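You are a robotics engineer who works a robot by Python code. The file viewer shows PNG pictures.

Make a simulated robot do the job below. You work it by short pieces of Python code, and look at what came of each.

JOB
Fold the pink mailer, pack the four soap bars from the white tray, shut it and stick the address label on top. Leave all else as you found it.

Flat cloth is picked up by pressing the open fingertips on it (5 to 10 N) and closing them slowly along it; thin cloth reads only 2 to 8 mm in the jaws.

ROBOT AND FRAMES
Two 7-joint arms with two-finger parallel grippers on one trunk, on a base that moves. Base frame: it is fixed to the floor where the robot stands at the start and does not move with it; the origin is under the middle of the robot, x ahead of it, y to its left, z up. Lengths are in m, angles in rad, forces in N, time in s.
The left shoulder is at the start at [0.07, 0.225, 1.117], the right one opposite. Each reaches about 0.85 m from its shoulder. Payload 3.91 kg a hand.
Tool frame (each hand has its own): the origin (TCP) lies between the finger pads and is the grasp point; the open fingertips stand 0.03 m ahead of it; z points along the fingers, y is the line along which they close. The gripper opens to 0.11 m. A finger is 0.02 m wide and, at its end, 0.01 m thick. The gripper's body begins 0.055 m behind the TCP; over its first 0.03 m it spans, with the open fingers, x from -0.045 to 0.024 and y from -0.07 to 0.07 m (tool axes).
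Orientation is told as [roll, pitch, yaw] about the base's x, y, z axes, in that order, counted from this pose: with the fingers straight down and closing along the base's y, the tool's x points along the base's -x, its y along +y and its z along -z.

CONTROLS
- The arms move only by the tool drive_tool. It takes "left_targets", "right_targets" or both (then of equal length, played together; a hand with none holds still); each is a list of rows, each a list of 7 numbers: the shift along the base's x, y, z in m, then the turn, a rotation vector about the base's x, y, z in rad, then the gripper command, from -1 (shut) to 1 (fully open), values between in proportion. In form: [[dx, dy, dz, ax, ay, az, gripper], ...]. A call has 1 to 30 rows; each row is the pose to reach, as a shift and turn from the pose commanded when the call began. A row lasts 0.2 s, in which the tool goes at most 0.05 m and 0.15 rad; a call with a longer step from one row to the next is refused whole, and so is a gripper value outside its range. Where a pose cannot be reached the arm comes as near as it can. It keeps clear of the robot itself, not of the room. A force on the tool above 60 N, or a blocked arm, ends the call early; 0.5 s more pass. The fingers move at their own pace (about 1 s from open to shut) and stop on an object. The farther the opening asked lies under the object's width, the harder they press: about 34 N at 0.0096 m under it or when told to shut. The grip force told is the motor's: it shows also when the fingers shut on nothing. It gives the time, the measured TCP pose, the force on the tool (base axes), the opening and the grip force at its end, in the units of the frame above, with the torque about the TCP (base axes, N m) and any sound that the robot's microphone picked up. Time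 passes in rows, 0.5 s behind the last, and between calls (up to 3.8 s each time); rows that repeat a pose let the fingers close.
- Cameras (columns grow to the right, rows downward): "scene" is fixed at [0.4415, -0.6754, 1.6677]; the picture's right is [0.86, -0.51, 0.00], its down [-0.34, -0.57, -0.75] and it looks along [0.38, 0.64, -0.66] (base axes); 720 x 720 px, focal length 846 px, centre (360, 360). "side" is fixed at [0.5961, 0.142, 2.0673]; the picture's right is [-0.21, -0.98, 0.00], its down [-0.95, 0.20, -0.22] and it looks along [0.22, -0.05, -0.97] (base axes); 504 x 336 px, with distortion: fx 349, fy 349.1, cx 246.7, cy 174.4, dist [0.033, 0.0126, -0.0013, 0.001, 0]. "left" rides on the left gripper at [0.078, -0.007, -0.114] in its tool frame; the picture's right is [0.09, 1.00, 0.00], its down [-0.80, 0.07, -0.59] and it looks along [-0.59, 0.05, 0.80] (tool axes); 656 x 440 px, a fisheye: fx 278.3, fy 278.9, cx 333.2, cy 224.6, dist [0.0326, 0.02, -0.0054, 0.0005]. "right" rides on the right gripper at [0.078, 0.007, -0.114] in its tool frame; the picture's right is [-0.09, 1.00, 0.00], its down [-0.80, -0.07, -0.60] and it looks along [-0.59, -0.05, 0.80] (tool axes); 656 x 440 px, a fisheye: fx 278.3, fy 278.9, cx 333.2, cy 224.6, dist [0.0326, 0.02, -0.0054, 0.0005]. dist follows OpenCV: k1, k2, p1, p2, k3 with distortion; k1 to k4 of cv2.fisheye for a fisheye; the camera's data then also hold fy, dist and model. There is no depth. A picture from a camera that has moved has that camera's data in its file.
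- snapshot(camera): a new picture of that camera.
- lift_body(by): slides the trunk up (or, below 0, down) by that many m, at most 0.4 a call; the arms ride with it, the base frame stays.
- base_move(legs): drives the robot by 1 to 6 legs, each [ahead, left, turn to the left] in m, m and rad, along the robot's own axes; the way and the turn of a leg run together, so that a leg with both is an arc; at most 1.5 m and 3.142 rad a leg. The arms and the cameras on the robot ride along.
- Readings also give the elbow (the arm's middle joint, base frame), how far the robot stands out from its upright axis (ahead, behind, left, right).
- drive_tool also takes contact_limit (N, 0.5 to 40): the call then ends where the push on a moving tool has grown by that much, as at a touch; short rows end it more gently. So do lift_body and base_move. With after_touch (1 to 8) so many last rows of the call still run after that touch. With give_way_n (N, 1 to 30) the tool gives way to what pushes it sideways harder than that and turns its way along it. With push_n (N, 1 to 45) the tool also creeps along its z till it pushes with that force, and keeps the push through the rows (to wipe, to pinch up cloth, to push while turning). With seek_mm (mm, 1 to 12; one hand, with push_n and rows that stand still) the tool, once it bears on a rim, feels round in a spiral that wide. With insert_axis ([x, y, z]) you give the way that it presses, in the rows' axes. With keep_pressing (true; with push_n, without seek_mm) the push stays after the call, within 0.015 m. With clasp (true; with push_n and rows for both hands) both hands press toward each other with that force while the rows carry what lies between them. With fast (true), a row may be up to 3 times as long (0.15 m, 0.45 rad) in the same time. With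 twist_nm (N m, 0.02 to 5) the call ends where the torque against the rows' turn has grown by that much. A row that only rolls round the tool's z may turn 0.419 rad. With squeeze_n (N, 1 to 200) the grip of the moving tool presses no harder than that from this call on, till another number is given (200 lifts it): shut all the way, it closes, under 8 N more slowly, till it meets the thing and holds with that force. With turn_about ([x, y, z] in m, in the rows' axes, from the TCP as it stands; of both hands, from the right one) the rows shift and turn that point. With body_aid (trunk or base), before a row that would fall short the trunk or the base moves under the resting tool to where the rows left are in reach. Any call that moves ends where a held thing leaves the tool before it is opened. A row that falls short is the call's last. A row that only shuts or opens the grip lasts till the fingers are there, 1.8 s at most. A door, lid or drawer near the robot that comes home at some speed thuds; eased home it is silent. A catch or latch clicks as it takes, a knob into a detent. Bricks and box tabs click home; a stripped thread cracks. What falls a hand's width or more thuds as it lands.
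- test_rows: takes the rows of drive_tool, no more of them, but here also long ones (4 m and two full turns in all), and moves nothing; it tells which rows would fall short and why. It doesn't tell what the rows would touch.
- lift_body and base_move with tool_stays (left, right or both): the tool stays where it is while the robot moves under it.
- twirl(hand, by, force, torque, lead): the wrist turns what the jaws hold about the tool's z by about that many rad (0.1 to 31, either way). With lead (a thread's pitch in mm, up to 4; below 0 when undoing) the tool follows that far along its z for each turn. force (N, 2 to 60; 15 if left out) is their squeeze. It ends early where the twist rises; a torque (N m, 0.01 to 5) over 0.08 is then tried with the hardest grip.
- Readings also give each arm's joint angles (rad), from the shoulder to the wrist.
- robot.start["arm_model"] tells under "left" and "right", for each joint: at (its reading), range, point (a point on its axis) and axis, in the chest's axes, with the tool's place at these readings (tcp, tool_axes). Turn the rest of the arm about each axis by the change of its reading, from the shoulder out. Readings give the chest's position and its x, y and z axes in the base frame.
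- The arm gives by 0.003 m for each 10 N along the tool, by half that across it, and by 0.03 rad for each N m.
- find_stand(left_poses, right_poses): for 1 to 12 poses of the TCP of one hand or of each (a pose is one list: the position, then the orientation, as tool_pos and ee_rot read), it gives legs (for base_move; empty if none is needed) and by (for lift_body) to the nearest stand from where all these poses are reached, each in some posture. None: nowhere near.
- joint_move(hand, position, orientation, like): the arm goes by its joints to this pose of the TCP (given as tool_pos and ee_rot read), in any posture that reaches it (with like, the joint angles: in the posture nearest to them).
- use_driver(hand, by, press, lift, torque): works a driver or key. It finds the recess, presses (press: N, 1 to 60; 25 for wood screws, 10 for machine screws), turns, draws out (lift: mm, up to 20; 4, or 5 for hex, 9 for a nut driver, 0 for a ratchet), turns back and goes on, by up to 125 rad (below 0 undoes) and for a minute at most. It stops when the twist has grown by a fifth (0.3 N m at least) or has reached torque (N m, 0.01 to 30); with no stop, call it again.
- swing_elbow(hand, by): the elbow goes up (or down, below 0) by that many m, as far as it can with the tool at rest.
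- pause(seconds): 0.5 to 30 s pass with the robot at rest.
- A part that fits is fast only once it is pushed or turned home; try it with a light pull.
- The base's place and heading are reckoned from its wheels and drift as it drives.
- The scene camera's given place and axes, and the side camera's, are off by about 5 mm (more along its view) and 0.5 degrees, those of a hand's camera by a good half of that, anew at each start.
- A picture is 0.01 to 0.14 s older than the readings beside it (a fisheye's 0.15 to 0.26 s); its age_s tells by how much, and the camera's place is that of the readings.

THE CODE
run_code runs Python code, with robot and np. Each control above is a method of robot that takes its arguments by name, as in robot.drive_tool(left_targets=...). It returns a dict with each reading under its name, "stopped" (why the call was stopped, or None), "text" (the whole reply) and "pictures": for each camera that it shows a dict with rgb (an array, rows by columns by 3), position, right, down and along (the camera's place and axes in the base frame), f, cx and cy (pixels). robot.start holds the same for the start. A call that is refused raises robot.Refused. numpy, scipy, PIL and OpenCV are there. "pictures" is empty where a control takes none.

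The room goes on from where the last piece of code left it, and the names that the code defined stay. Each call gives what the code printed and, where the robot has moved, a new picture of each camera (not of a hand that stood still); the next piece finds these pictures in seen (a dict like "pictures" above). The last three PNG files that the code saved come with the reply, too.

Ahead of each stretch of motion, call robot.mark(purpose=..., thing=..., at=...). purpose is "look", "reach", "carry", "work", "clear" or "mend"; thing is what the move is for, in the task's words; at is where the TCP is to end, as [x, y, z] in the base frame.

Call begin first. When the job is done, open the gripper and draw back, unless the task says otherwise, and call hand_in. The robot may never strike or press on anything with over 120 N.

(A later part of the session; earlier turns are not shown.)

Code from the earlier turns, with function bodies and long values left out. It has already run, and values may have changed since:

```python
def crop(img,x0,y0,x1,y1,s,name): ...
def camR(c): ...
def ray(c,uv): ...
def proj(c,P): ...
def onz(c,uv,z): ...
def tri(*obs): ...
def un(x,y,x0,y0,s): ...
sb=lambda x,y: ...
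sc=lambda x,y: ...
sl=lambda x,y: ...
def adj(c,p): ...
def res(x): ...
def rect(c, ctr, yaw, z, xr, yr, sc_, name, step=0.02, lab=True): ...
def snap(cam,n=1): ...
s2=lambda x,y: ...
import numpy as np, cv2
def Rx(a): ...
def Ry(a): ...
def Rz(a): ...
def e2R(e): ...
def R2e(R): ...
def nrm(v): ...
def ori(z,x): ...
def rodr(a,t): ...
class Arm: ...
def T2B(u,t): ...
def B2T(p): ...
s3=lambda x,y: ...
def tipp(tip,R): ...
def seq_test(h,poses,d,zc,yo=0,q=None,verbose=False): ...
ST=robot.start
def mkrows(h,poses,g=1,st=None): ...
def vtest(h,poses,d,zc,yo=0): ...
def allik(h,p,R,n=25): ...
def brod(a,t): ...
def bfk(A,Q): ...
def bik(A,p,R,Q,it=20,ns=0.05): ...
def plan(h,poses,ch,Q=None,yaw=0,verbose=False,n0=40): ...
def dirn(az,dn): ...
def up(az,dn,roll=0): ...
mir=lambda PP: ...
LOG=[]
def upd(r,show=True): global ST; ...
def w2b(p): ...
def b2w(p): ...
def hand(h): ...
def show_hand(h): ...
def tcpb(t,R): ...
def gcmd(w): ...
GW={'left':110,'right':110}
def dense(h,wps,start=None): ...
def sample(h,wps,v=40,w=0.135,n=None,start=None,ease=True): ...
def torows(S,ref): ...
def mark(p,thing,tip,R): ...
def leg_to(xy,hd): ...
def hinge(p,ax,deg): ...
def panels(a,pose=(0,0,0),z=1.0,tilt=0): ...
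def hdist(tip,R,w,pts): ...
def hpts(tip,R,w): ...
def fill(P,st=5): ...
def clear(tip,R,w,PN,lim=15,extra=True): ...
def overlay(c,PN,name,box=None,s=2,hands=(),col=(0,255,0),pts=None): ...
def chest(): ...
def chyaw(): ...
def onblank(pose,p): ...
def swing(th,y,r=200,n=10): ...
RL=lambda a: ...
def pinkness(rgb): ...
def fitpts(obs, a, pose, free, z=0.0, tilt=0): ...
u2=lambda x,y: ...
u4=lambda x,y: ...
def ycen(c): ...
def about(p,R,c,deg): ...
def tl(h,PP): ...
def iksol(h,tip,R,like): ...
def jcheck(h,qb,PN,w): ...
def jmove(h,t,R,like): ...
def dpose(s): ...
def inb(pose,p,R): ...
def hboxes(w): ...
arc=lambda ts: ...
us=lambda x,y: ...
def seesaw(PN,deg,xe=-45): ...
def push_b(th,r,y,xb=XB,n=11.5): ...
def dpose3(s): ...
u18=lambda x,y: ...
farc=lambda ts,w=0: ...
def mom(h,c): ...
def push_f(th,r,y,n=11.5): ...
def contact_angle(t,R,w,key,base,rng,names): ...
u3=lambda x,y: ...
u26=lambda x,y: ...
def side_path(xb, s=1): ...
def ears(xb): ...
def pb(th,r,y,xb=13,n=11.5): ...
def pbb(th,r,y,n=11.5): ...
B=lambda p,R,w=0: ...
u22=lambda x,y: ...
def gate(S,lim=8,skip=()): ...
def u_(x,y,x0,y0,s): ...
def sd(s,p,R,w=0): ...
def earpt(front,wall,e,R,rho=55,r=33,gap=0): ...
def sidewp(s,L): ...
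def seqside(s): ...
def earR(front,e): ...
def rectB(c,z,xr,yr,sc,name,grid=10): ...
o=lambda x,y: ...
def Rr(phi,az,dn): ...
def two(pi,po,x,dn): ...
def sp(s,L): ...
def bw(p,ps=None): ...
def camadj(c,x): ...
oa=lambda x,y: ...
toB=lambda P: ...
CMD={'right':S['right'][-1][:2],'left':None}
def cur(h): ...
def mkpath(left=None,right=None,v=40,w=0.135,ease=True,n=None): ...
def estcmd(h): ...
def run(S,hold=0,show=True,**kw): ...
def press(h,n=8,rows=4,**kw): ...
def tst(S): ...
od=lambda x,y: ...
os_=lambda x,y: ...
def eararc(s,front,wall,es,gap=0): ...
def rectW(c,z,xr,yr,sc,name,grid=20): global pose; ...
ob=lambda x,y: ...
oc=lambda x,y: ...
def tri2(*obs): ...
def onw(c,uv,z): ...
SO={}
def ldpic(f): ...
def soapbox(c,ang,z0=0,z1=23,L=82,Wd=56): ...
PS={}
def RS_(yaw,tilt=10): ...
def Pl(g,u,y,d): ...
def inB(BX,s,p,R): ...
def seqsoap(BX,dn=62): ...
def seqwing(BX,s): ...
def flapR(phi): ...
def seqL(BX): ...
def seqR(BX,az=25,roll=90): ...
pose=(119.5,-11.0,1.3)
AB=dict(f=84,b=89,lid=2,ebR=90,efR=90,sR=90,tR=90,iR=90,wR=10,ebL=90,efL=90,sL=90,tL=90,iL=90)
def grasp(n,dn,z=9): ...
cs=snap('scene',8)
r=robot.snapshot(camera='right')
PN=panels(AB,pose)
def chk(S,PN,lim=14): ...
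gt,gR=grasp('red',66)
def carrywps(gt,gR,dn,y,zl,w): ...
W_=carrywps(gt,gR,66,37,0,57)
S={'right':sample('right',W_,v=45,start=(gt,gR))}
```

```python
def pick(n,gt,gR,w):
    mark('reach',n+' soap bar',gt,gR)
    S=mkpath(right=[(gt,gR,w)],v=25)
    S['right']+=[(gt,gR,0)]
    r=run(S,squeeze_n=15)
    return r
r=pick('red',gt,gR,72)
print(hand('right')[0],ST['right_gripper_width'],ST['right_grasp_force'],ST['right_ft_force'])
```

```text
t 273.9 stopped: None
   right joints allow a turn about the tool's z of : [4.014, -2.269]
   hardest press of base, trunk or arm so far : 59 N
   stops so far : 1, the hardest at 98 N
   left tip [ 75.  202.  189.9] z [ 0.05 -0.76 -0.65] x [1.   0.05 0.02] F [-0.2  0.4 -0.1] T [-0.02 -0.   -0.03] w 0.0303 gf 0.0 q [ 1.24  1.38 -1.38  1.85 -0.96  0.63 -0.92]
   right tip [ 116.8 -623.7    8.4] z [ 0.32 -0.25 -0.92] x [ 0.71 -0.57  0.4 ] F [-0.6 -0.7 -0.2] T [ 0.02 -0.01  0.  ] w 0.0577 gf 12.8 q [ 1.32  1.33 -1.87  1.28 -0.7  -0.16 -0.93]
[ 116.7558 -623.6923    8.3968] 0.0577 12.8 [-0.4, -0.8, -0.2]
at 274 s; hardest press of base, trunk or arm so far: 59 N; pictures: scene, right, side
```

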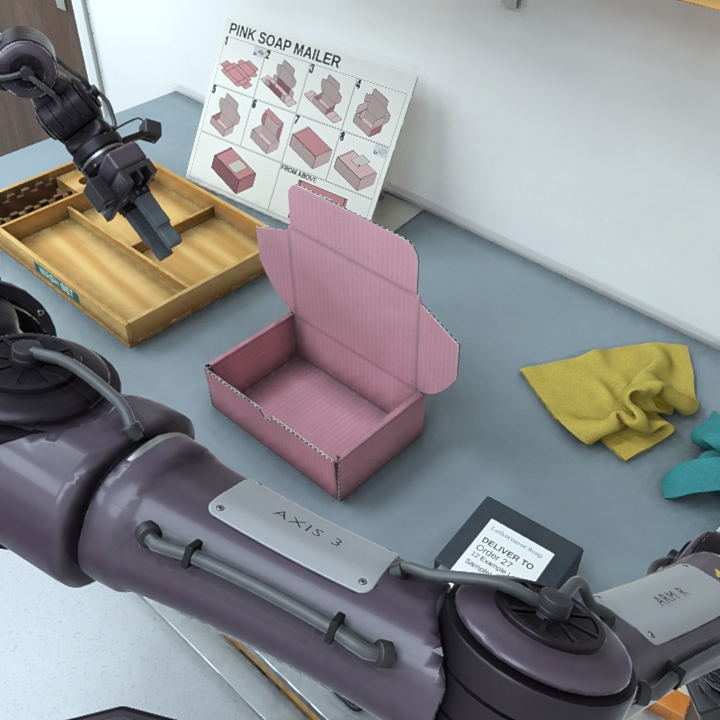

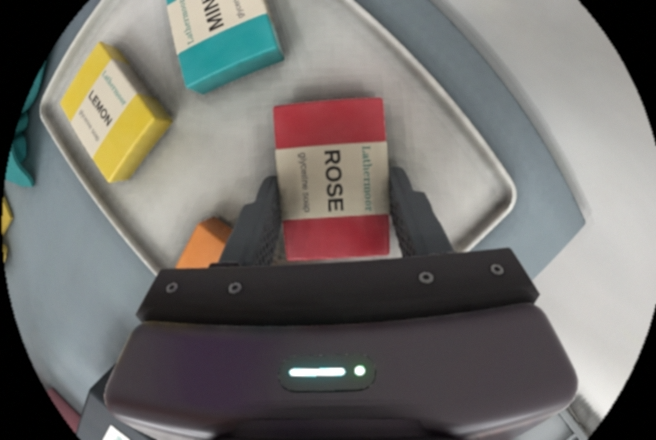

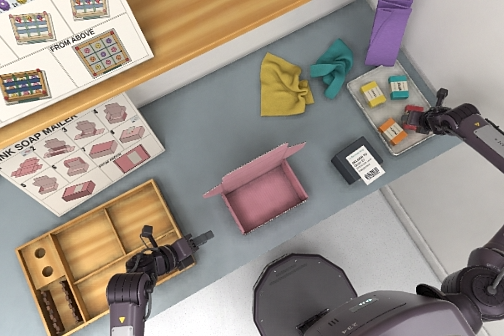

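```python
def carry(n,gt,gR,dn,y,zl,x=22):
    Rb=up(0,dn);p,R,_=B((x,y,9.5+zl),Rb);w=0
    a=np.degrees(np.arctan2(gR[1,2],gR[0,2]))
    W_=[(gt+[-6,8,45],gR,w),(np.array([0.5*(gt[0]+120)-15,-455,118]),up(a*0.6,dn),w),(np.array([105,-200,128]),up(a*0.1,dn),w),B((x-8,y-6,108),Rb,w),B((x-2,y,55+zl/2),Rb,w),B((x,y,9.5+zl+9),Rb,w)]
    S={'right':sample('right',W_,v=40,start=cur('right'))}
    S['right']+=[B((x,y,9.5+zl+2),Rb,w),(p,R,w)]
    return S,p,R
S,p,R=carry('red',gt,gR,66,38,0)
tst(S);print(chk(S,PN,15))
mark('carry','red soap bar',p,R)
r=run(S)
```

```text
right 23 rows / 1 : every row is in reach
{('right', 'floor:fing'): (5, 22), ('right', 'table'): (5, 22)}
t 279.5 stopped: None
   right joints allow a turn about the tool's z of : [6.109, -3.142]
   hardest press of base, trunk or arm so far : 59 N
   stops so far : 1, the hardest at 98 N
   left tip [ 75.6 204.5 191.6] z [ 0.05 -0.76 -0.65] x [1.   0.05 0.02] F [-0.5 -0.7 -0.9] T [-0.02 -0.03  0.01] w 0.0303 gf 0.0 q [ 1.27  1.39 -1.4   1.86 -0.95  0.63 -0.91]
   right tip [140.1  27.3  10.2] z [ 0.41  0.01 -0.91] x [0.91 0.02 0.41] F [ 0.4 -0.  -1.3] T [-0.    0.02  0.  ] w 0.0577 gf 12.7 q [ 1.46  0.05 -2.    1.44 -1.03 -0.47 -0.23]
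at 280 s; hardest press of base, trunk or arm so far: 59 N; pictures: scene, right, side
```

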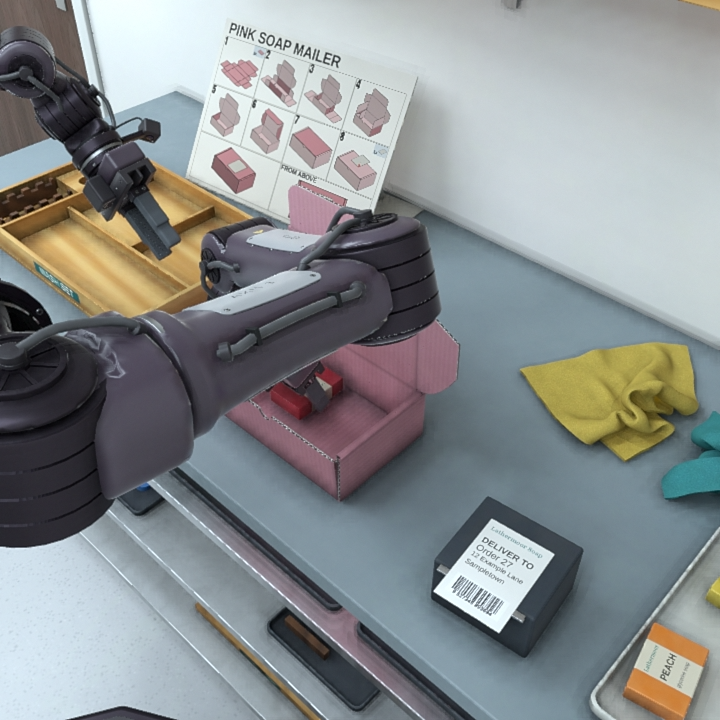

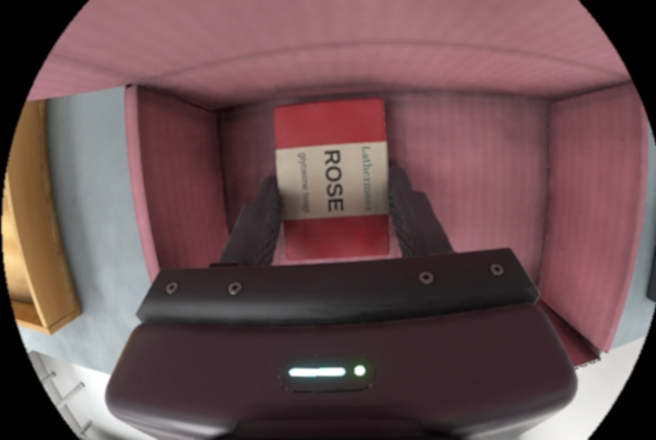

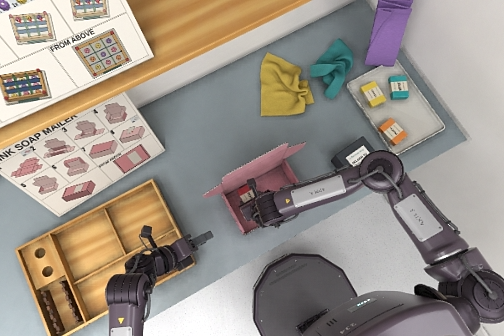

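```python
cs=snap('scene',4)
overlay(cs,PS,'a.png',(560,520,720,720),5)
gt,gR=grasp('orange',66);print(gt,clear(gt,gR,68,{},20))
cd=snap('side',6)
overlay(cd,PS,'b.png',(340,55,460,165),8,hands=())
for uv in[(592,703),(640,632),(715,538)]: print(onw(cs,uv,9).round(1))
print(soapbox(*SO['orange'])[0])
```

```text
[ 108.9275 -529.0259    9.    ] {'table': 5}
[  28.1 -493.6    9. ]
[ 128.8 -488.4    9. ]
[ 294.5 -489.8    9. ]
[[ 141.0836 -495.5747    0.    ]
 [ 149.8574 -550.8831    0.    ]
 [  68.8701 -563.7305    0.    ]
 [  60.0963 -508.4221    0.    ]]
at 280 s; hardest press of base, trunk or arm so far: 59 N; pictures: a.png, b.png
```

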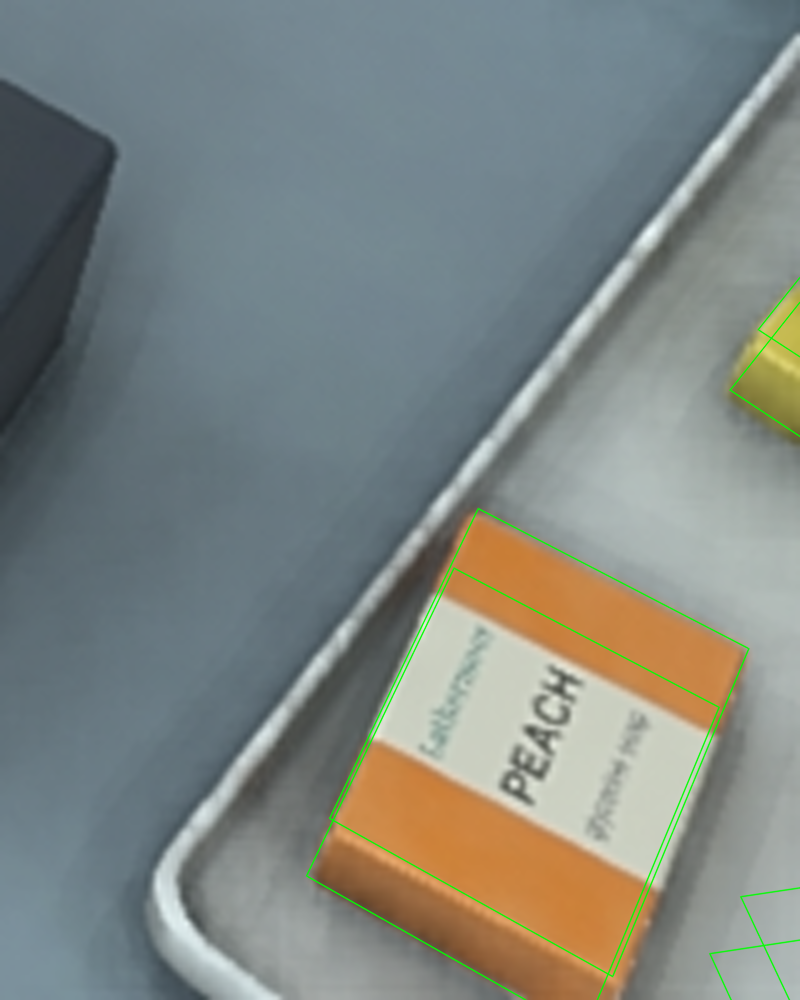

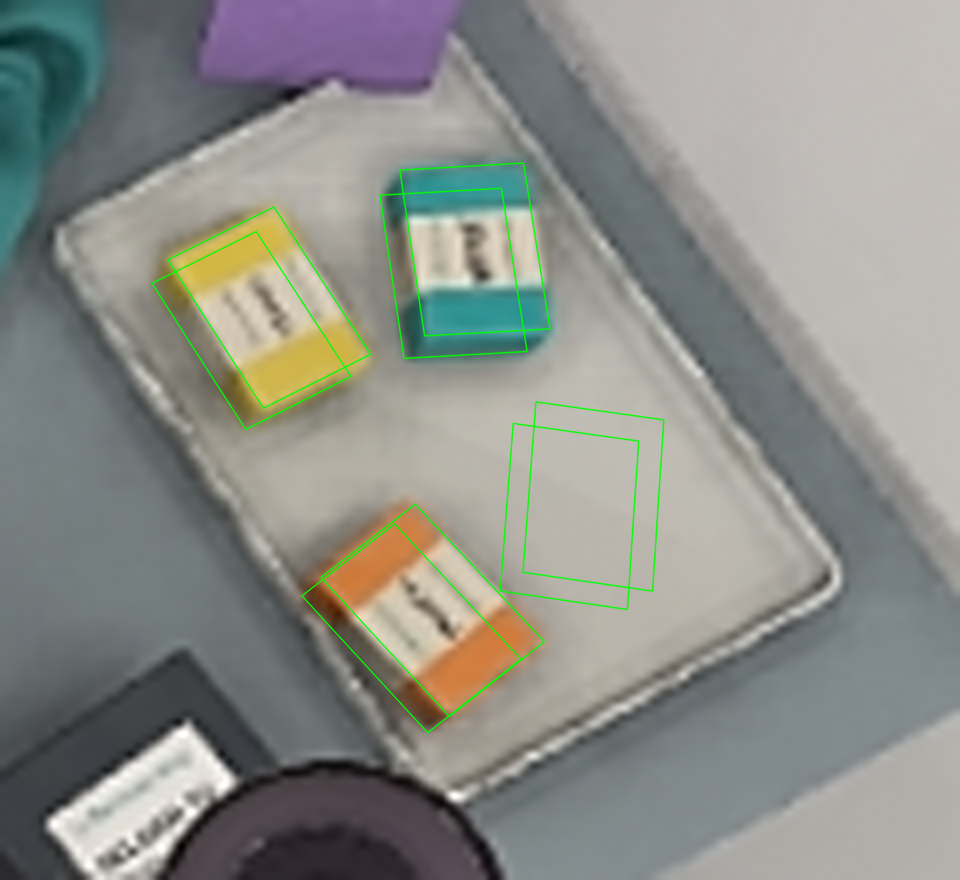

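```python
for z in(4,8,12,16):
    a=[onw(cs,u_(x,y,560,520,5),z).round(1) for x,y in[(215,808),(440,512),(650,240),(790,50)]]
    b=[onw(cd,u_(x,y,340,55,8),z).round(1) for x,y in[(415,762),(350,683),(240,515),(135,372),(70,268)]]
    print(z,[tuple(p[:2]) for p in a]);print('  ',[tuple(p[:2]) for p in b])
```

```text
4 [(np.float64(57.7), np.float64(-488.3)), (np.float64(148.1), np.float64(-487.5)), (np.float64(241.5), np.float64(-487.2)), (np.float64(312.2), np.float64(-485.8))]
   [(np.float64(50.9), np.float64(-493.8)), (np.float64(95.4), np.float64(-489.4)), (np.float64(186.2), np.float64(-490.6)), (np.float64(268.1), np.float64(-487.0)), (np.float64(326.4), np.float64(-488.7))]
8 [(np.float64(55.4), np.float64(-488.9)), (np.float64(145.4), np.float64(-488.1)), (np.float64(238.3), np.float64(-487.8)), (np.float64(308.6), np.float64(-486.4))]
   [(np.float64(50.6), np.float64(-491.7)), (np.float64(95.0), np.float64(-487.3)), (np.float64(185.5), np.float64(-488.5)), (np.float64(267.1), np.float64(-484.9)), (np.float64(325.2), np.float64(-486.7))]
12 [(np.float64(53.0), np.float64(-489.5)), (np.float64(142.6), np.float64(-488.7)), (np.float64(235.0), np.float64(-488.4)), (np.float64(305.0), np.float64(-487.0))]
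   [(np.float64(50.4), np.float64(-489.7)), (np.float64(94.6), np.float64(-485.2)), (np.float64(184.8), np.float64(-486.4)), (np.float64(266.1), np.float64(-482.8)), (np.float64(324.1), np.float64(-484.6))]
16 [(np.float64(50.7), np.float64(-490.1)), (np.float64(139.8), np.float64(-489.3)), (np.float64(231.8), np.float64(-489.0)), (np.float64(301.4), np.float64(-487.6))]
   [(np.float64(50.1), np.float64(-487.6)), (np.float64(94.2), np.float64(-483.2)), (np.float64(184.0), np.float64(-484.3)), (np.float64(265.1), np.float64(-480.8)), (np.float64(322.9), np.float64(-482.5))]
at 280 s; hardest press of base, trunk or arm so far: 59 N; pictures: none, as the robot has not moved
```

```python
def release(n,dz,w=65):
    t,R=cur('right');t=t+[0,0,dz]
    mark('carry',n+' soap bar',t,R)
    return [(t,R,0),(t,R,w)],t,R
def fetch(n,t,R,gt,gR,w0,w,dn):
    a=np.degrees(np.arctan2(gR[1,2],gR[0,2]));dn0=np.degrees(np.arcsin(-R[2,2]))
    pre=gt-55*gR[:,2]
    W_=[(t+[-10,0,40],R,w0),(np.array([t[0]-22,t[1]-12,112]),R,w0),(np.array([105,-200,125]),up(a*0.2,(dn0*2+dn)/3),w),(np.array([0.5*(pre[0]+105)+0.25*(pre[0]-105),-430,118]),up(a*0.75,dn),w),(pre+[0,6,12],gR,w),(gt-22*gR[:,2],gR,w)]
    GW['right']=w0
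    S=sample('right',W_,v=42,start=(t,R))
    S+=[(gt-7*gR[:,2],gR,w),(gt,gR,w)]
    return S
gt,gR=grasp('orange',66,16.5)
S0,t,R=release('red',-1.8)
S1=fetch('orange',t,R,gt,gR,65,70,66);GW['right']=0
print(chk({'right':S1},PN,22))
for a in S1: print(a[0].round(0),round(a[2]))
tst({'right':S0+S1})
```

```text
{('right', 'table'): (12, 19)}
[135.  27.  28.] 65
[127.  26.  69.] 65
[120.  18. 109.] 65
[114. -21. 119.] 66
[111. -63. 122.] 67
[ 109. -104.  123.] 68
[ 108. -146.  124.] 69
[ 106. -188.  125.] 70
[ 103. -229.  125.] 70
[ 101. -271.  124.] 70
[  98. -312.  123.] 70
[  96. -354.  122.] 70
[  93. -395.  120.] 70
[  91. -437.  117.] 70
[  89. -477.  109.] 70
[  87. -515.   92.] 70
[  93. -530.   56.] 70
[ 100. -530.   37.] 70
[ 106. -529.   23.] 70
[ 109. -529.   16.] 70
right 22 rows / 1 : every row is in reach
at 280 s; hardest press of base, trunk or arm so far: 59 N; pictures: scene, side
```

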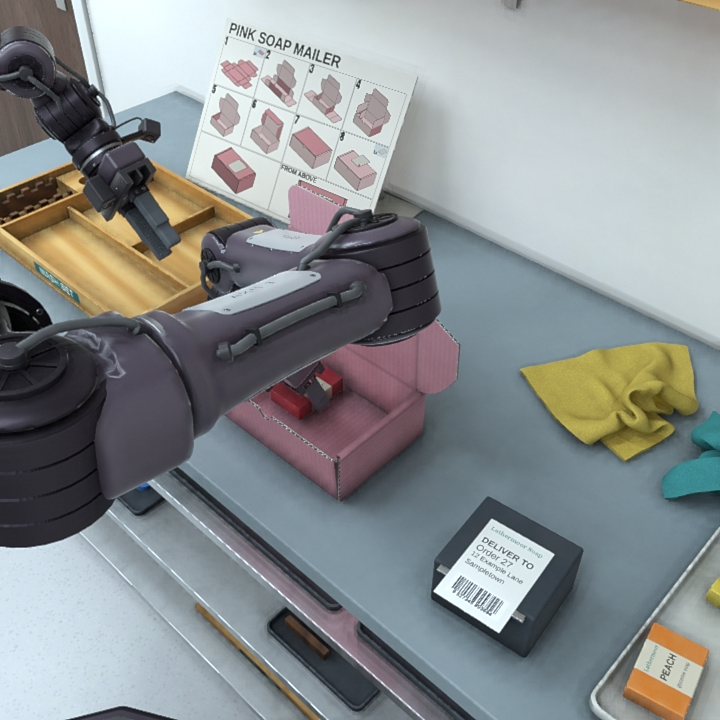

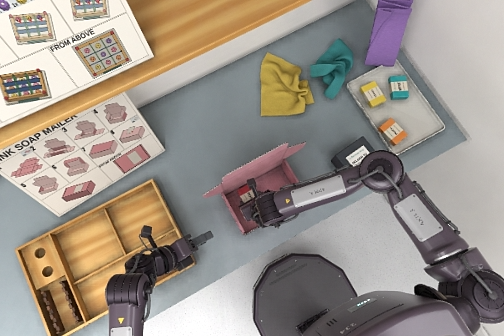

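```python
S0,t,R=release('red',-1.8)
r=run({'right':S0},show=False)
print(ST['right_gripper_width'],ST['right_ft_force'],hand('right')[0])
assert not r['stopped'] and ST['right_gripper_width']>0.061
mark('reach','orange soap bar',gt,gR)
r=run({'right':S1})
assert not r['stopped'] and np.linalg.norm(ST['right_ft_force'])<3
r=run({'right':[(gt,gR,0)]},squeeze_n=15)
```

```text
0.0647 [-0.1, 0.2, 0.8] [139.2725  28.5014   7.333 ]
t 285.4 stopped: None
   right joints allow a turn about the tool's z of : [4.712, -1.396]
   hardest press of base, trunk or arm so far : 59 N
   stops so far : 1, the hardest at 98 N
   left tip [ 74.9 202.9 190.5] z [ 0.05 -0.76 -0.65] x [1.   0.05 0.02] F [ 0.7 -0.5  0. ] T [-0.01 -0.01  0.  ] w 0.0303 gf 0.0 q [ 1.26  1.38 -1.4   1.85 -0.95  0.63 -0.92]
   right tip [ 108.1 -527.7   18. ] z [ 0.4   0.07 -0.91] x [0.9  0.14 0.41] F [-0.3 -0.1  0.2] T [-0.    0.03 -0.02] w 0.0698 gf 0.0 q [ 1.5   1.44 -2.07  1.49 -0.58  0.08 -1.65]
t 286.5 stopped: None
   left_mean force : [-0.06, 0.01, -0.02]
   right_mean force : [-0.05, -0.24, -0.06]
   right joints allow a turn about the tool's z of : [4.712, -1.396]
   hardest press of base, trunk or arm so far : 59 N
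   stops so far : 1, the hardest at 98 N
   left tip [ 74.9 202.6 190.5] z [ 0.05 -0.76 -0.65] x [1.   0.05 0.02] F [ 0.5 -0.2  0. ] T [ 0.01 -0.01  0.01] w 0.0303 gf 0.1 q [ 1.26  1.38 -1.4   1.85 -0.95  0.63 -0.92]
   right tip [ 108.1 -528.    17.9] z [ 0.4   0.07 -0.91] x [0.9  0.14 0.41] F [ 0.7 -1.9  0.2] T [-0.06 -0.05 -0.03] w 0.0579 gf 13.0 q [ 1.5   1.44 -2.07  1.49 -0.58  0.08 -1.64]
at 287 s; hardest press of base, trunk or arm so far: 59 N; pictures: scene, right, side
```

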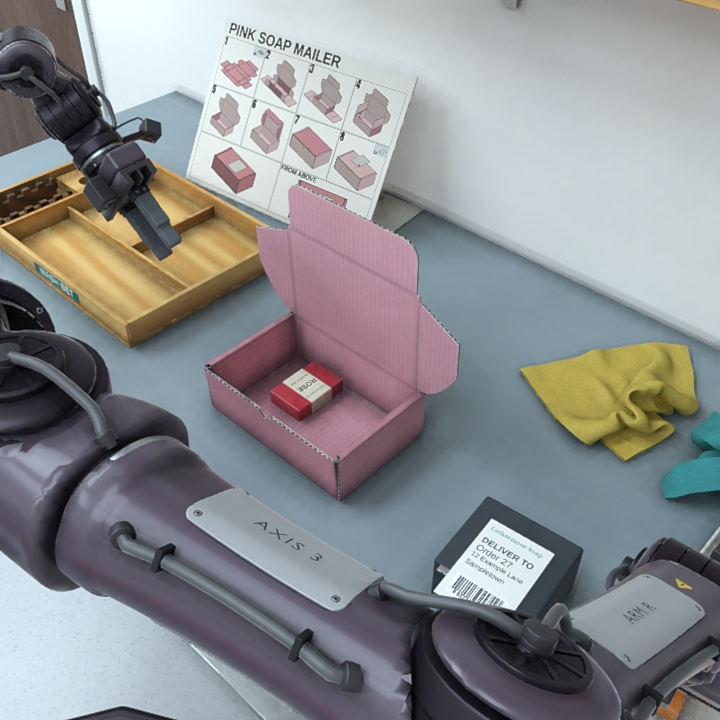

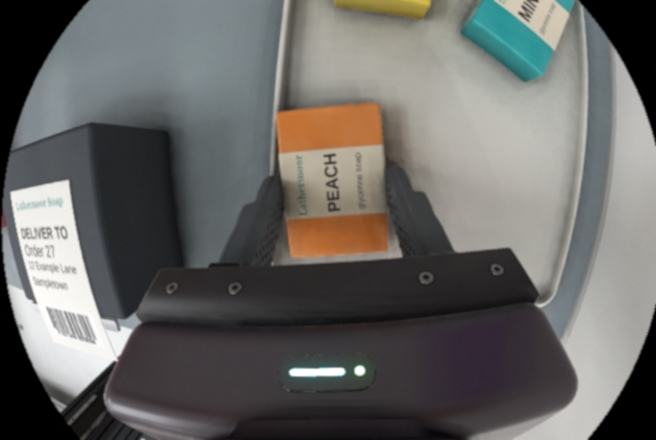

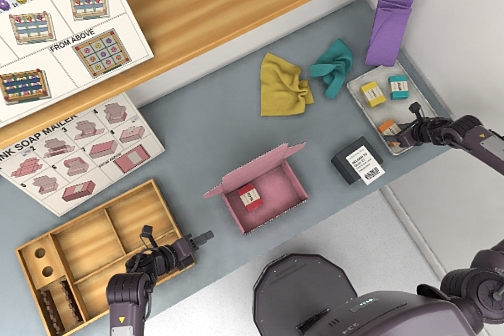

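```python
S,p,R=carry('orange',gt,gR,66,-39,7.3)
S['right'][0]=(gt+[-3,0,20],gR,0)
for a in S['right']: print(a[0].round(0),end=' ')
tst(S);print(chk(S,PN,15))
mark('carry','orange soap bar',p,R)
r=run(S)
```

```text
[ 106. -529.   36.] [ 102. -516.   73.] [ 100. -490.  101.] [  99. -455.  118.] [ 100. -416.  121.] [ 100. -377.  124.] [ 101. -338.  126.] [ 102. -299.  127.] [ 103. -260.  128.] [ 104. -221.  128.] [ 106. -182.  128.] [ 112. -143.  126.] [ 120. -105.  122.] [130. -68. 115.] [138. -51.  84.] [141. -50.  45.] [142. -49.  26.] [142. -49.  19.] [142. -49.  17.] right 19 rows / 1 : every row is in reach
{('right', 'floor:fing'): (12, 18), ('right', 'table'): (13, 18)}
t 291.5 stopped: None
   right joints allow a turn about the tool's z of : [6.283, -2.967]
   hardest press of base, trunk or arm so far : 59 N
   stops so far : 1, the hardest at 98 N
   left tip [ 74.8 204.1 191.4] z [ 0.05 -0.76 -0.65] x [1.   0.05 0.02] F [ 0.4  0.5 -0.8] T [ 0.01 -0.    0.02] w 0.0303 gf 0.1 q [ 1.3   1.39 -1.44  1.86 -0.95  0.64 -0.91]
   right tip [141.8 -49.   16.9] z [ 0.41  0.01 -0.91] x [0.91 0.01 0.41] F [ 0.1 -0.  -0.9] T [-0.02  0.03 -0.01] w 0.0579 gf 12.5 q [ 1.47  0.32 -1.98  1.63 -1.   -0.52 -0.33]
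at 292 s; hardest press of base, trunk or arm so far: 59 N; pictures: scene, right, side
```

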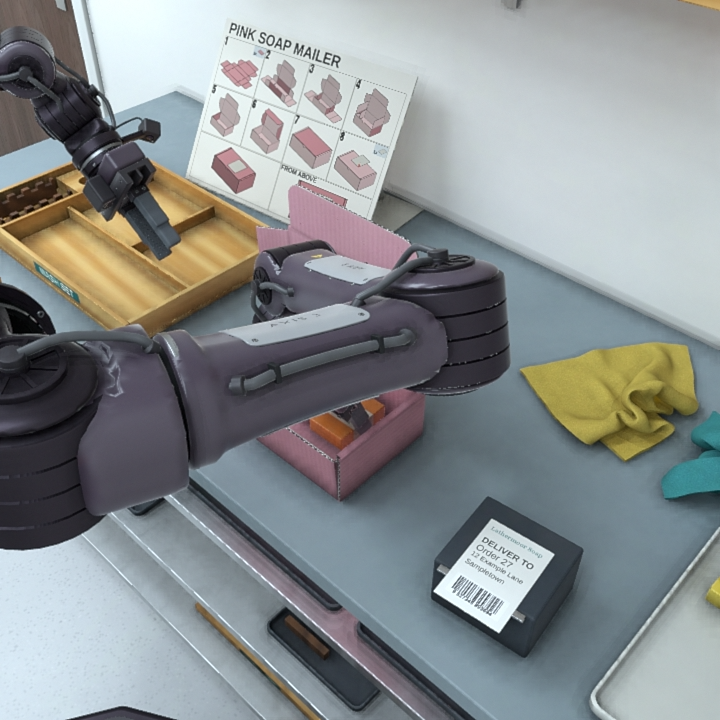

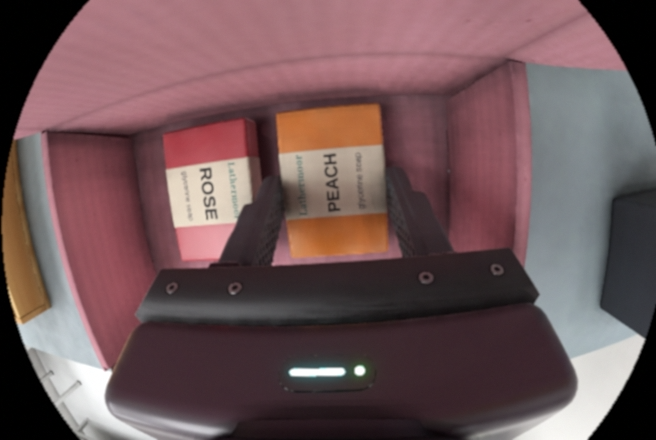

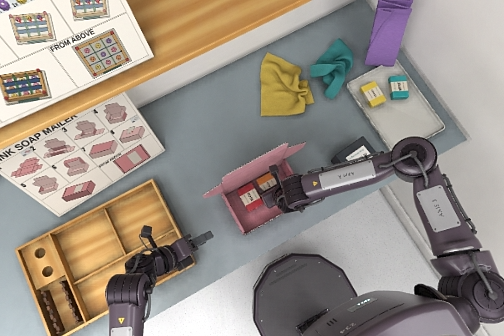

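```python
gt,gR=grasp('yellow',60,10)
S0,t,R=release('orange',-1.0,64)
S1=fetch('yellow',t,R,gt,gR,64,72,60);GW['right']=0
print(chk({'right':S1},PN,20))
for a in S1: print(a[0].round(0),end=' ')
tst({'right':S0+S1})
```

```text
{('right', 'table'): (5, 18)}
[137. -49.  36.] [128. -51.  77.] [119. -65. 113.] [ 112. -105.  121.] [ 108. -146.  124.] [ 105. -188.  125.] [ 108. -229.  125.] [ 121. -269.  124.] [ 139. -307.  124.] [ 160. -343.  122.] [ 181. -379.  121.] [ 199. -416.  119.] [ 212. -456.  114.] [ 221. -495.  102.] [ 231. -530.   83.] [ 247. -545.   49.] [ 254. -546.   29.] [ 262. -547.   16.] [ 265. -547.   10.] right 21 rows / 1 : every row is in reach
at 292 s; hardest press of base, trunk or arm so far: 59 N; pictures: scene, side
```

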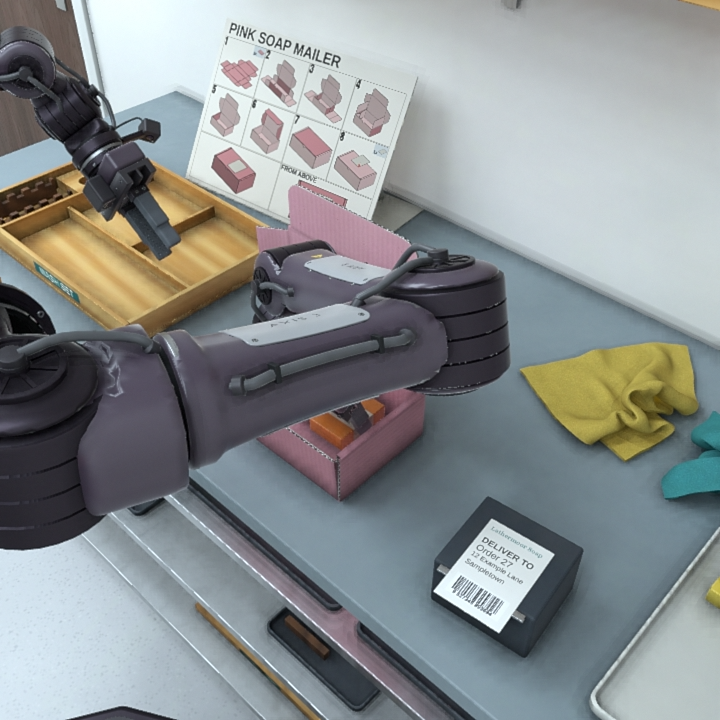

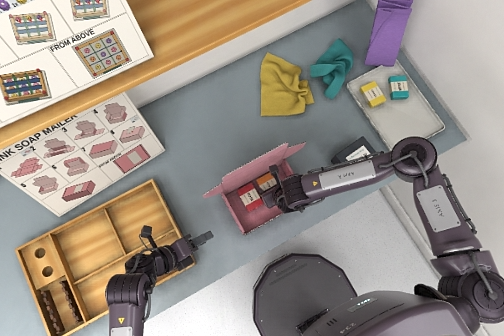

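```python
S0,t,R=release('orange',-1.0,64)
r=run({'right':S0},show=False)
print(ST['right_gripper_width'],ST['right_ft_force'],hand('right')[0])
assert not r['stopped'] and ST['right_gripper_width']>0.061
mark('reach','yellow soap bar',gt,gR)
r=run({'right':S1})
assert not r['stopped'] and np.linalg.norm(ST['right_ft_force'])<3
r=run({'right':[(gt,gR,0)]},squeeze_n=15)
```

```text
0.0638 [-1.0, 0.2, -1.0] [141.6142 -47.9534  15.8458]
t 298.0 stopped: None
   right joints allow a turn about the tool's z of : [6.283, -1.92]
   hardest press of base, trunk or arm so far : 59 N
   stops so far : 1, the hardest at 98 N
   left tip [ 74.1 202.8 191.9] z [ 0.05 -0.76 -0.65] x [1.   0.05 0.02] F [ 1.2  0.5 -0.1] T [-0.02 -0.01  0.01] w 0.0303 gf 0.2 q [ 1.27  1.39 -1.4   1.86 -0.95  0.64 -0.92]
   right tip [ 264.4 -545.3    9.3] z [ 0.5  -0.01 -0.87] x [ 0.87 -0.02  0.5 ] F [-0.1 -0.8  0. ] T [-0.03 -0.03 -0.03] w 0.0715 gf 0.0 q [ 1.38  0.96 -2.05  0.89 -0.45  0.22 -1.36]
t 299.6 stopped: None
   left_mean force : [-0.03, 0.11, -0.04]
   right_mean force : [0.11, 0.03, 0.2]
   right joints allow a turn about the tool's z of : [6.283, -1.92]
   hardest press of base, trunk or arm so far : 59 N
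   stops so far : 1, the hardest at 98 N
   left tip [ 73.8 202.9 192. ] z [ 0.05 -0.76 -0.65] x [1.   0.05 0.02] F [ 0.1 -0.6 -0.2] T [-0.01  0.   -0.03] w 0.0303 gf 0.1 q [ 1.27  1.39 -1.4   1.86 -0.95  0.64 -0.92]
   right tip [ 264.4 -546.9    9.4] z [ 0.5  -0.01 -0.87] x [ 0.87 -0.03  0.5 ] F [1.6 0.2 1.2] T [ 0.04  0.06 -0.02] w 0.0578 gf 12.8 q [ 1.39  0.97 -2.05  0.9  -0.45  0.21 -1.36]
at 300 s; hardest press of base, trunk or arm so far: 59 N; pictures: scene, right, side
```

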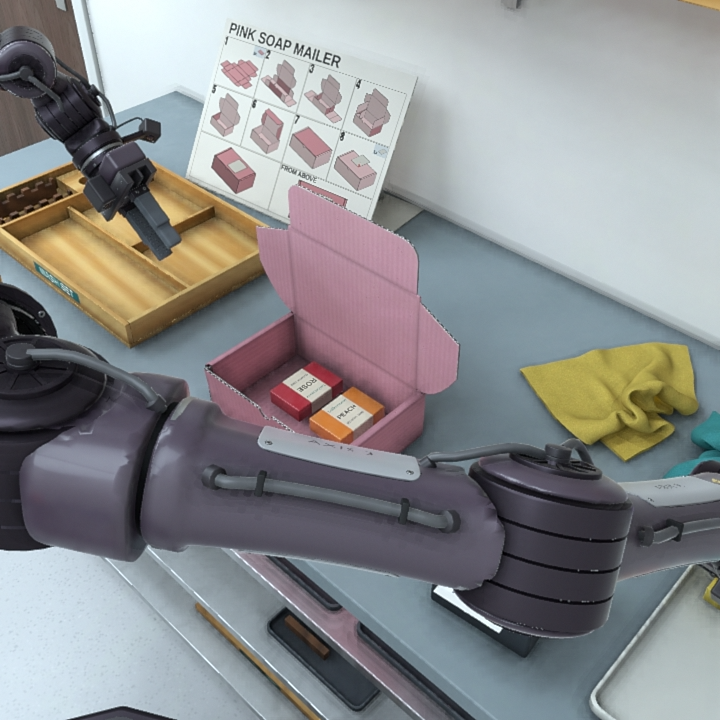

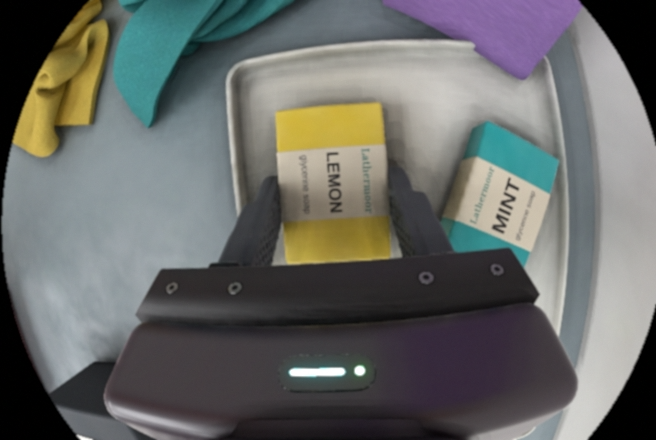

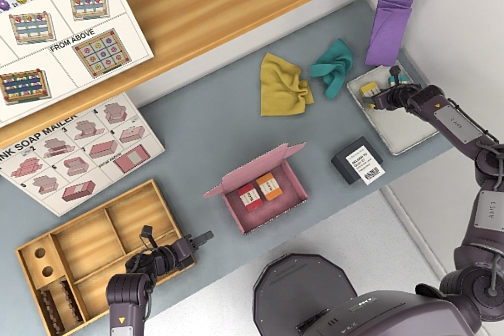

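```python
cs=snap('scene',5)
def soapP(x,y,z0,z1,a=0):
    c=onblank(pose,(x,y,0));b,t=soapbox(c,pose[2]+a,z0,z1,82,57.5);return b,t
PB={}
for n,(x,y) in(('r',(17,39)),('o',(18.5,-38))):
    b,t=soapP(x,y,-1,22);PB[n+'b']=b;PB[n+'t']=t
overlay(cs,PB,'a.png',(255,345,400,460),7)
```

```text
at 300 s; hardest press of base, trunk or arm so far: 59 N; pictures: a.png
```

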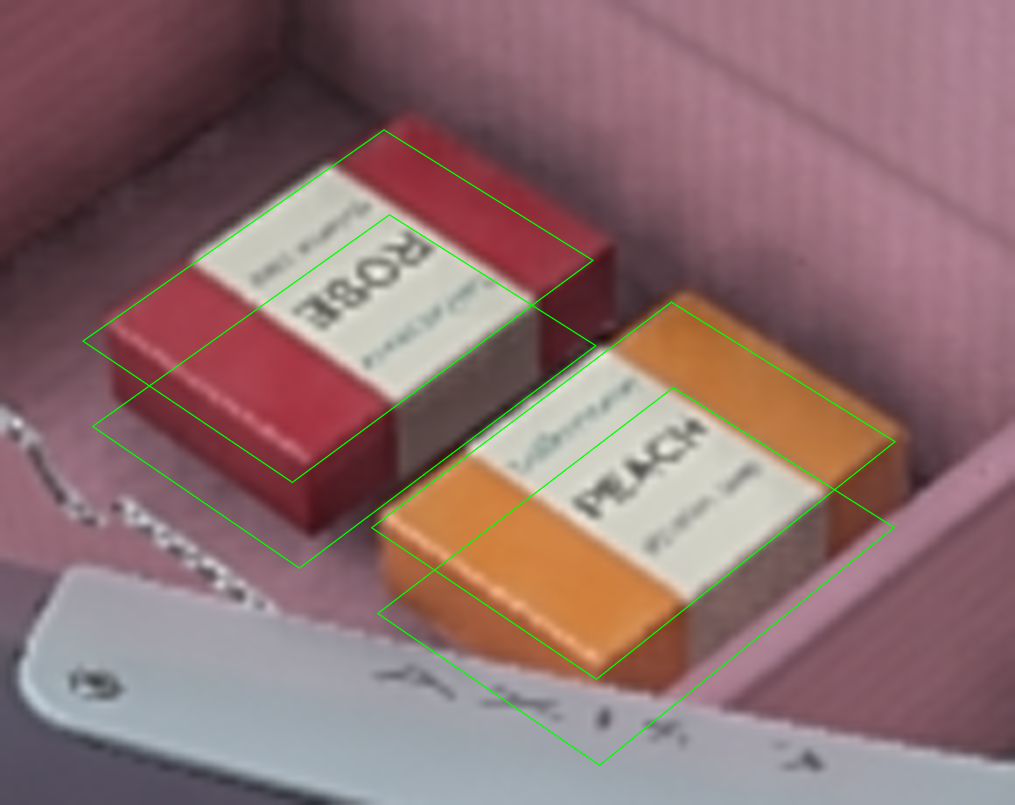

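```python
S,p,R=carry('yellow',gt,gR,60,38,20,x=24)
S['right'][0]=(gt+[-4,1,20],gR,0)
for a in S['right']: print(a[0].round(0),end=' ')
tst(S);c=chk(S,PN,20);print(c);assert all(v[0]>12 for k,v in c.items() if k[1]!='table')
mark('carry','yellow soap bar',p,R)
r=run(S)
```

```text
[ 261. -546.   30.] [ 254. -534.   66.] [ 231. -513.   90.] [ 205. -489.  107.] [ 181. -460.  117.] [ 163. -425.  121.] [ 147. -389.  123.] [ 134. -352.  125.] [ 122. -315.  126.] [ 113. -277.  127.] [ 107. -238.  128.] [ 105. -198.  128.] [ 107. -159.  128.] [ 110. -120.  126.] [114. -81. 124.] [120. -42. 121.] [127.  -4. 116.] [137.  25.  97.] [141.  28.  58.] [143.  28.  38.] [143.  28.  32.] [143.  28.  30.] right 22 rows / 1 : every row is in reach
{}
t 304.2 stopped: None
   right joints allow a turn about the tool's z of : [6.283, -2.443]
   hardest press of base, trunk or arm so far : 59 N
   stops so far : 1, the hardest at 98 N
   left tip [ 75.4 206.  190.7] z [ 0.05 -0.76 -0.65] x [1.   0.05 0.02] F [-0.1  0.1 -0.6] T [-0.    0.03  0.02] w 0.0303 gf 0.1 q [ 1.3   1.39 -1.44  1.86 -0.94  0.64 -0.91]
   right tip [140.2  29.6  30.1] z [ 0.5   0.01 -0.87] x [0.87 0.01 0.5 ] F [ 0.4 -0.   0.7] T [-0.05  0.11  0.03] w 0.0578 gf 13.2 q [ 1.46  0.08 -1.97  1.52 -1.06 -0.61 -0.18]
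at 304 s; hardest press of base, trunk or arm so far: 59 N; pictures: scene, right, side
```

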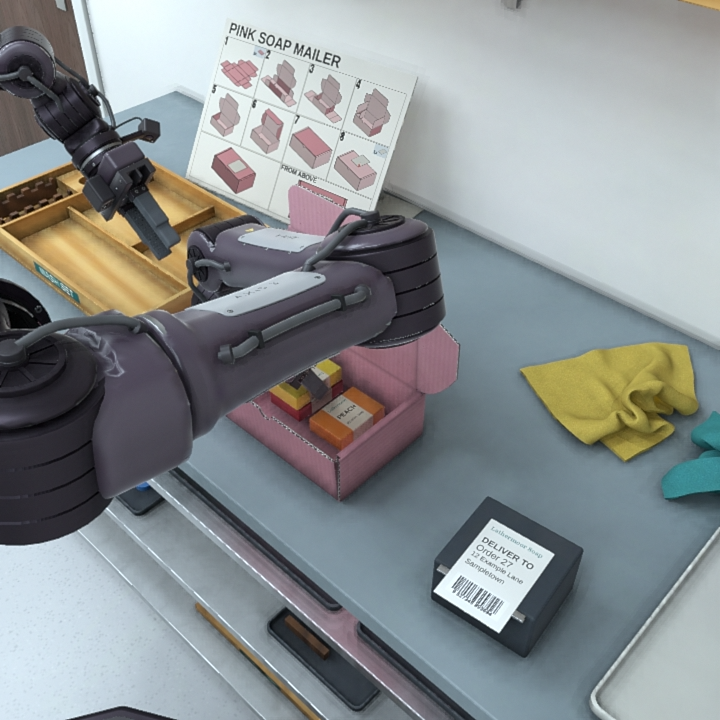

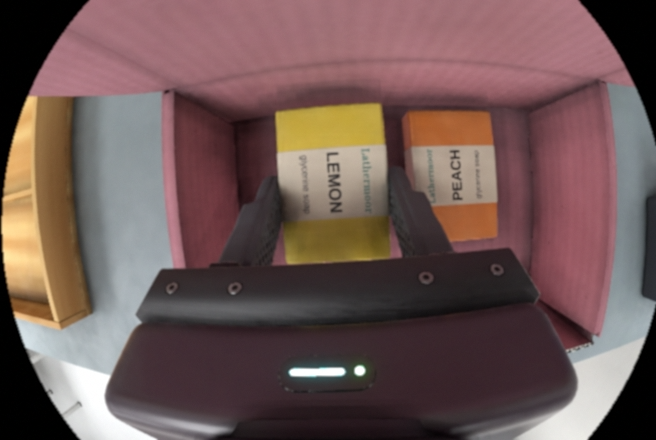

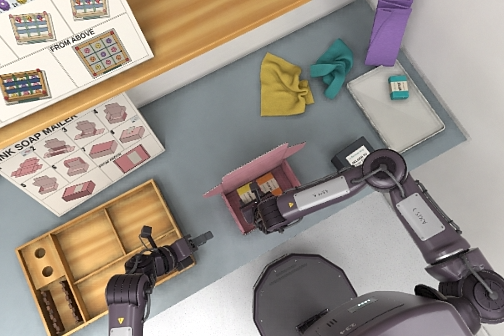

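```python
gt,gR=grasp('teal',60,10.5)
t,R=cur('right')
S1=fetch('teal',t,R,gt,gR,65,72,60);GW['right']=0
c=chk({'right':S1},PN,20);print(c)
for a in S1: print(a[0].round(0),end=' ')
tst({'right':S1})
r_=robot.test_rows(right_targets=torows(S1,cur('right')));assert 'every row' in r_['text']
assert all(v[0]>15 for k,v in c.items() if k[1]!='table')
mark('clear','yellow soap bar',t,R)
r=run({'right':[(t,R,65)]},show=False)
print(ST['right_gripper_width'],ST['right_ft_force'],hand('right')[0])
assert not r['stopped'] and ST['right_gripper_width']>0.061
mark('reach','teal soap bar',gt,gR)
r=run({'right':S1})
assert not r['stopped'] and np.linalg.norm(ST['right_ft_force'])<3
r=run({'right':[(gt,gR,0)]},squeeze_n=15)
```

```text
{('right', 'table'): (6, 22)}
[138.  28.  49.] [128.  25.  88.] [118.   4. 115.] [112. -36. 120.] [109. -76. 122.] [ 107. -116.  124.] [ 106. -157.  125.] [ 105. -197.  125.] [ 110. -237.  125.] [ 122. -275.  124.] [ 140. -311.  123.] [ 158. -347.  122.] [ 175. -383.  120.] [ 188. -421.  118.] [ 196. -461.  116.] [ 200. -500.  111.] [ 204. -540.  104.] [ 208. -579.   94.] [ 215. -615.   79.] [ 227. -636.   48.] [ 234. -640.   30.] [ 241. -643.   17.] [ 244. -644.   10.] right 23 rows / 1 : every row is in reach
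0.0649 [0.9, 0.7, -0.3] [141.535   27.7512  28.5759]
t 311.4 stopped: None
   right joints allow a turn about the tool's z of : [6.283, -2.269]
   hardest press of base, trunk or arm so far : 59 N
   stops so far : 1, the hardest at 98 N
   left tip [ 74.7 202.2 190. ] z [ 0.05 -0.76 -0.65] x [1.   0.05 0.02] F [ 0.4 -0.4 -1.2] T [ 0.02  0.01 -0.02] w 0.0303 gf 0.1 q [ 1.3   1.39 -1.44  1.86 -0.94  0.64 -0.91]
   right tip [ 242.4 -644.    10.8] z [ 0.45 -0.22 -0.86] x [ 0.78 -0.38  0.5 ] F [ 1.  -0.8  1. ] T [ 0.01 -0.04  0.  ] w 0.0716 gf 0.0 q [ 1.34  0.93 -2.08  0.7  -0.48  0.18 -1.05]
t 312.7 stopped: None
   left_mean force : [0.02, 0.08, -0.22]
   right_mean force : [-0.27, -0.04, 0.19]
   right joints allow a turn about the tool's z of : [6.283, -2.269]
   hardest press of base, trunk or arm so far : 59 N
   stops so far : 1, the hardest at 98 N
   left tip [ 74.9 202.1 189.9] z [ 0.05 -0.76 -0.65] x [1.   0.05 0.02] F [-0.1  0.2  0.2] T [ 0.02 -0.02 -0.01] w 0.0303 gf 0.0 q [ 1.3   1.39 -1.44  1.86 -0.94  0.64 -0.91]
   right tip [ 242.4 -643.9   10.2] z [ 0.45 -0.21 -0.87] x [ 0.78 -0.38  0.5 ] F [ 0.4 -0.6  0.9] T [ 0.01  0.02 -0.02] w 0.0577 gf 13.3 q [ 1.34  0.92 -2.08  0.68 -0.49  0.19 -1.05]
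at 313 s; hardest press of base, trunk or arm so far: 59 N; pictures: scene, right, side
```

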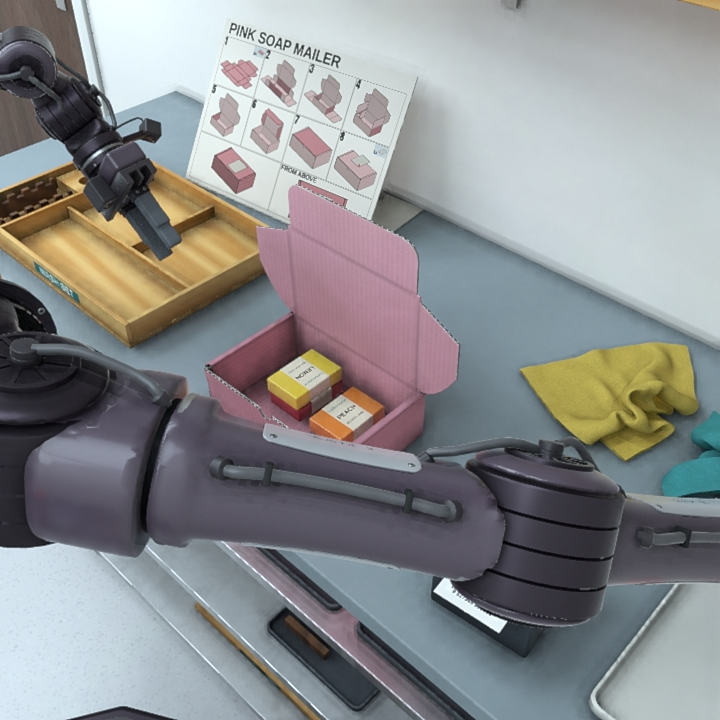

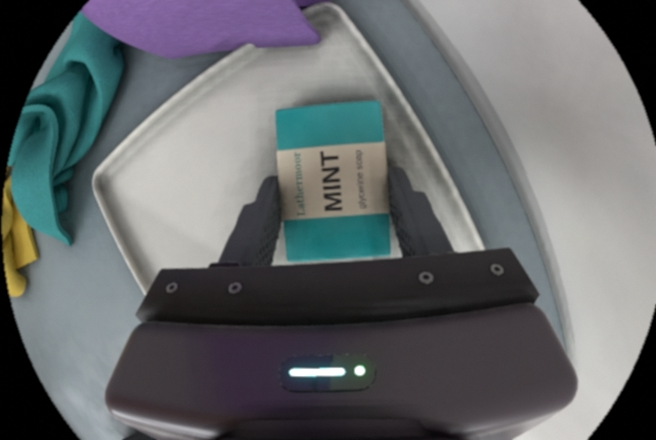

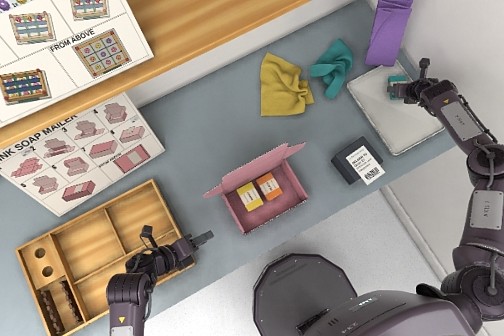

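```python
S,p,R=carry('teal',gt,gR,60,-40.5,21,x=24)
S['right'][0]=(gt+[-4,2,20],gR,0)
for a in S['right']: print(a[0].round(0),end=' ')
tst(S);c=chk(S,PN,20);print(c);assert all(v[0]>12 for k,v in c.items() if k[1]!='table')
mark('carry','teal soap bar',p,R)
r=run(S)
```

```text
[ 240. -642.   30.] [ 234. -630.   65.] [ 220. -600.   85.] [ 206. -566.   97.] [ 193. -530.  107.] [ 180. -494.  113.] [ 168. -458.  118.] [ 156. -421.  120.] [ 144. -384.  123.] [ 132. -347.  125.] [ 121. -309.  126.] [ 113. -272.  127.] [ 107. -233.  128.] [ 105. -194.  128.] [ 109. -156.  127.] [ 117. -118.  123.] [127. -81. 118.] [139. -54.  97.] [143. -51.  59.] [144. -51.  39.] [144. -51.  32.] [144. -51.  30.] right 22 rows / 1 : every row is in reach
{}
t 318.1 stopped: None
   right joints allow a turn about the tool's z of : [6.283, -3.142]
   hardest press of base, trunk or arm so far : 59 N
   stops so far : 1, the hardest at 98 N
   left tip [ 75.5 204.6 190.7] z [ 0.05 -0.76 -0.65] x [1.   0.05 0.02] F [ 0.4  0.3 -0.2] T [ 0.03 -0.01  0.  ] w 0.0303 gf 0.0 q [ 1.3   1.39 -1.44  1.86 -0.94  0.64 -0.91]
   right tip [141.8 -49.4  31.5] z [ 0.5   0.02 -0.87] x [0.87 0.02 0.5 ] F [ 0.8 -0.  -1.2] T [-0.01  0.02  0.  ] w 0.0575 gf 13.1 q [ 1.5   0.33 -2.02  1.71 -0.96 -0.64 -0.3 ]
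at 318 s; hardest press of base, trunk or arm so far: 59 N; pictures: scene, right, side
```

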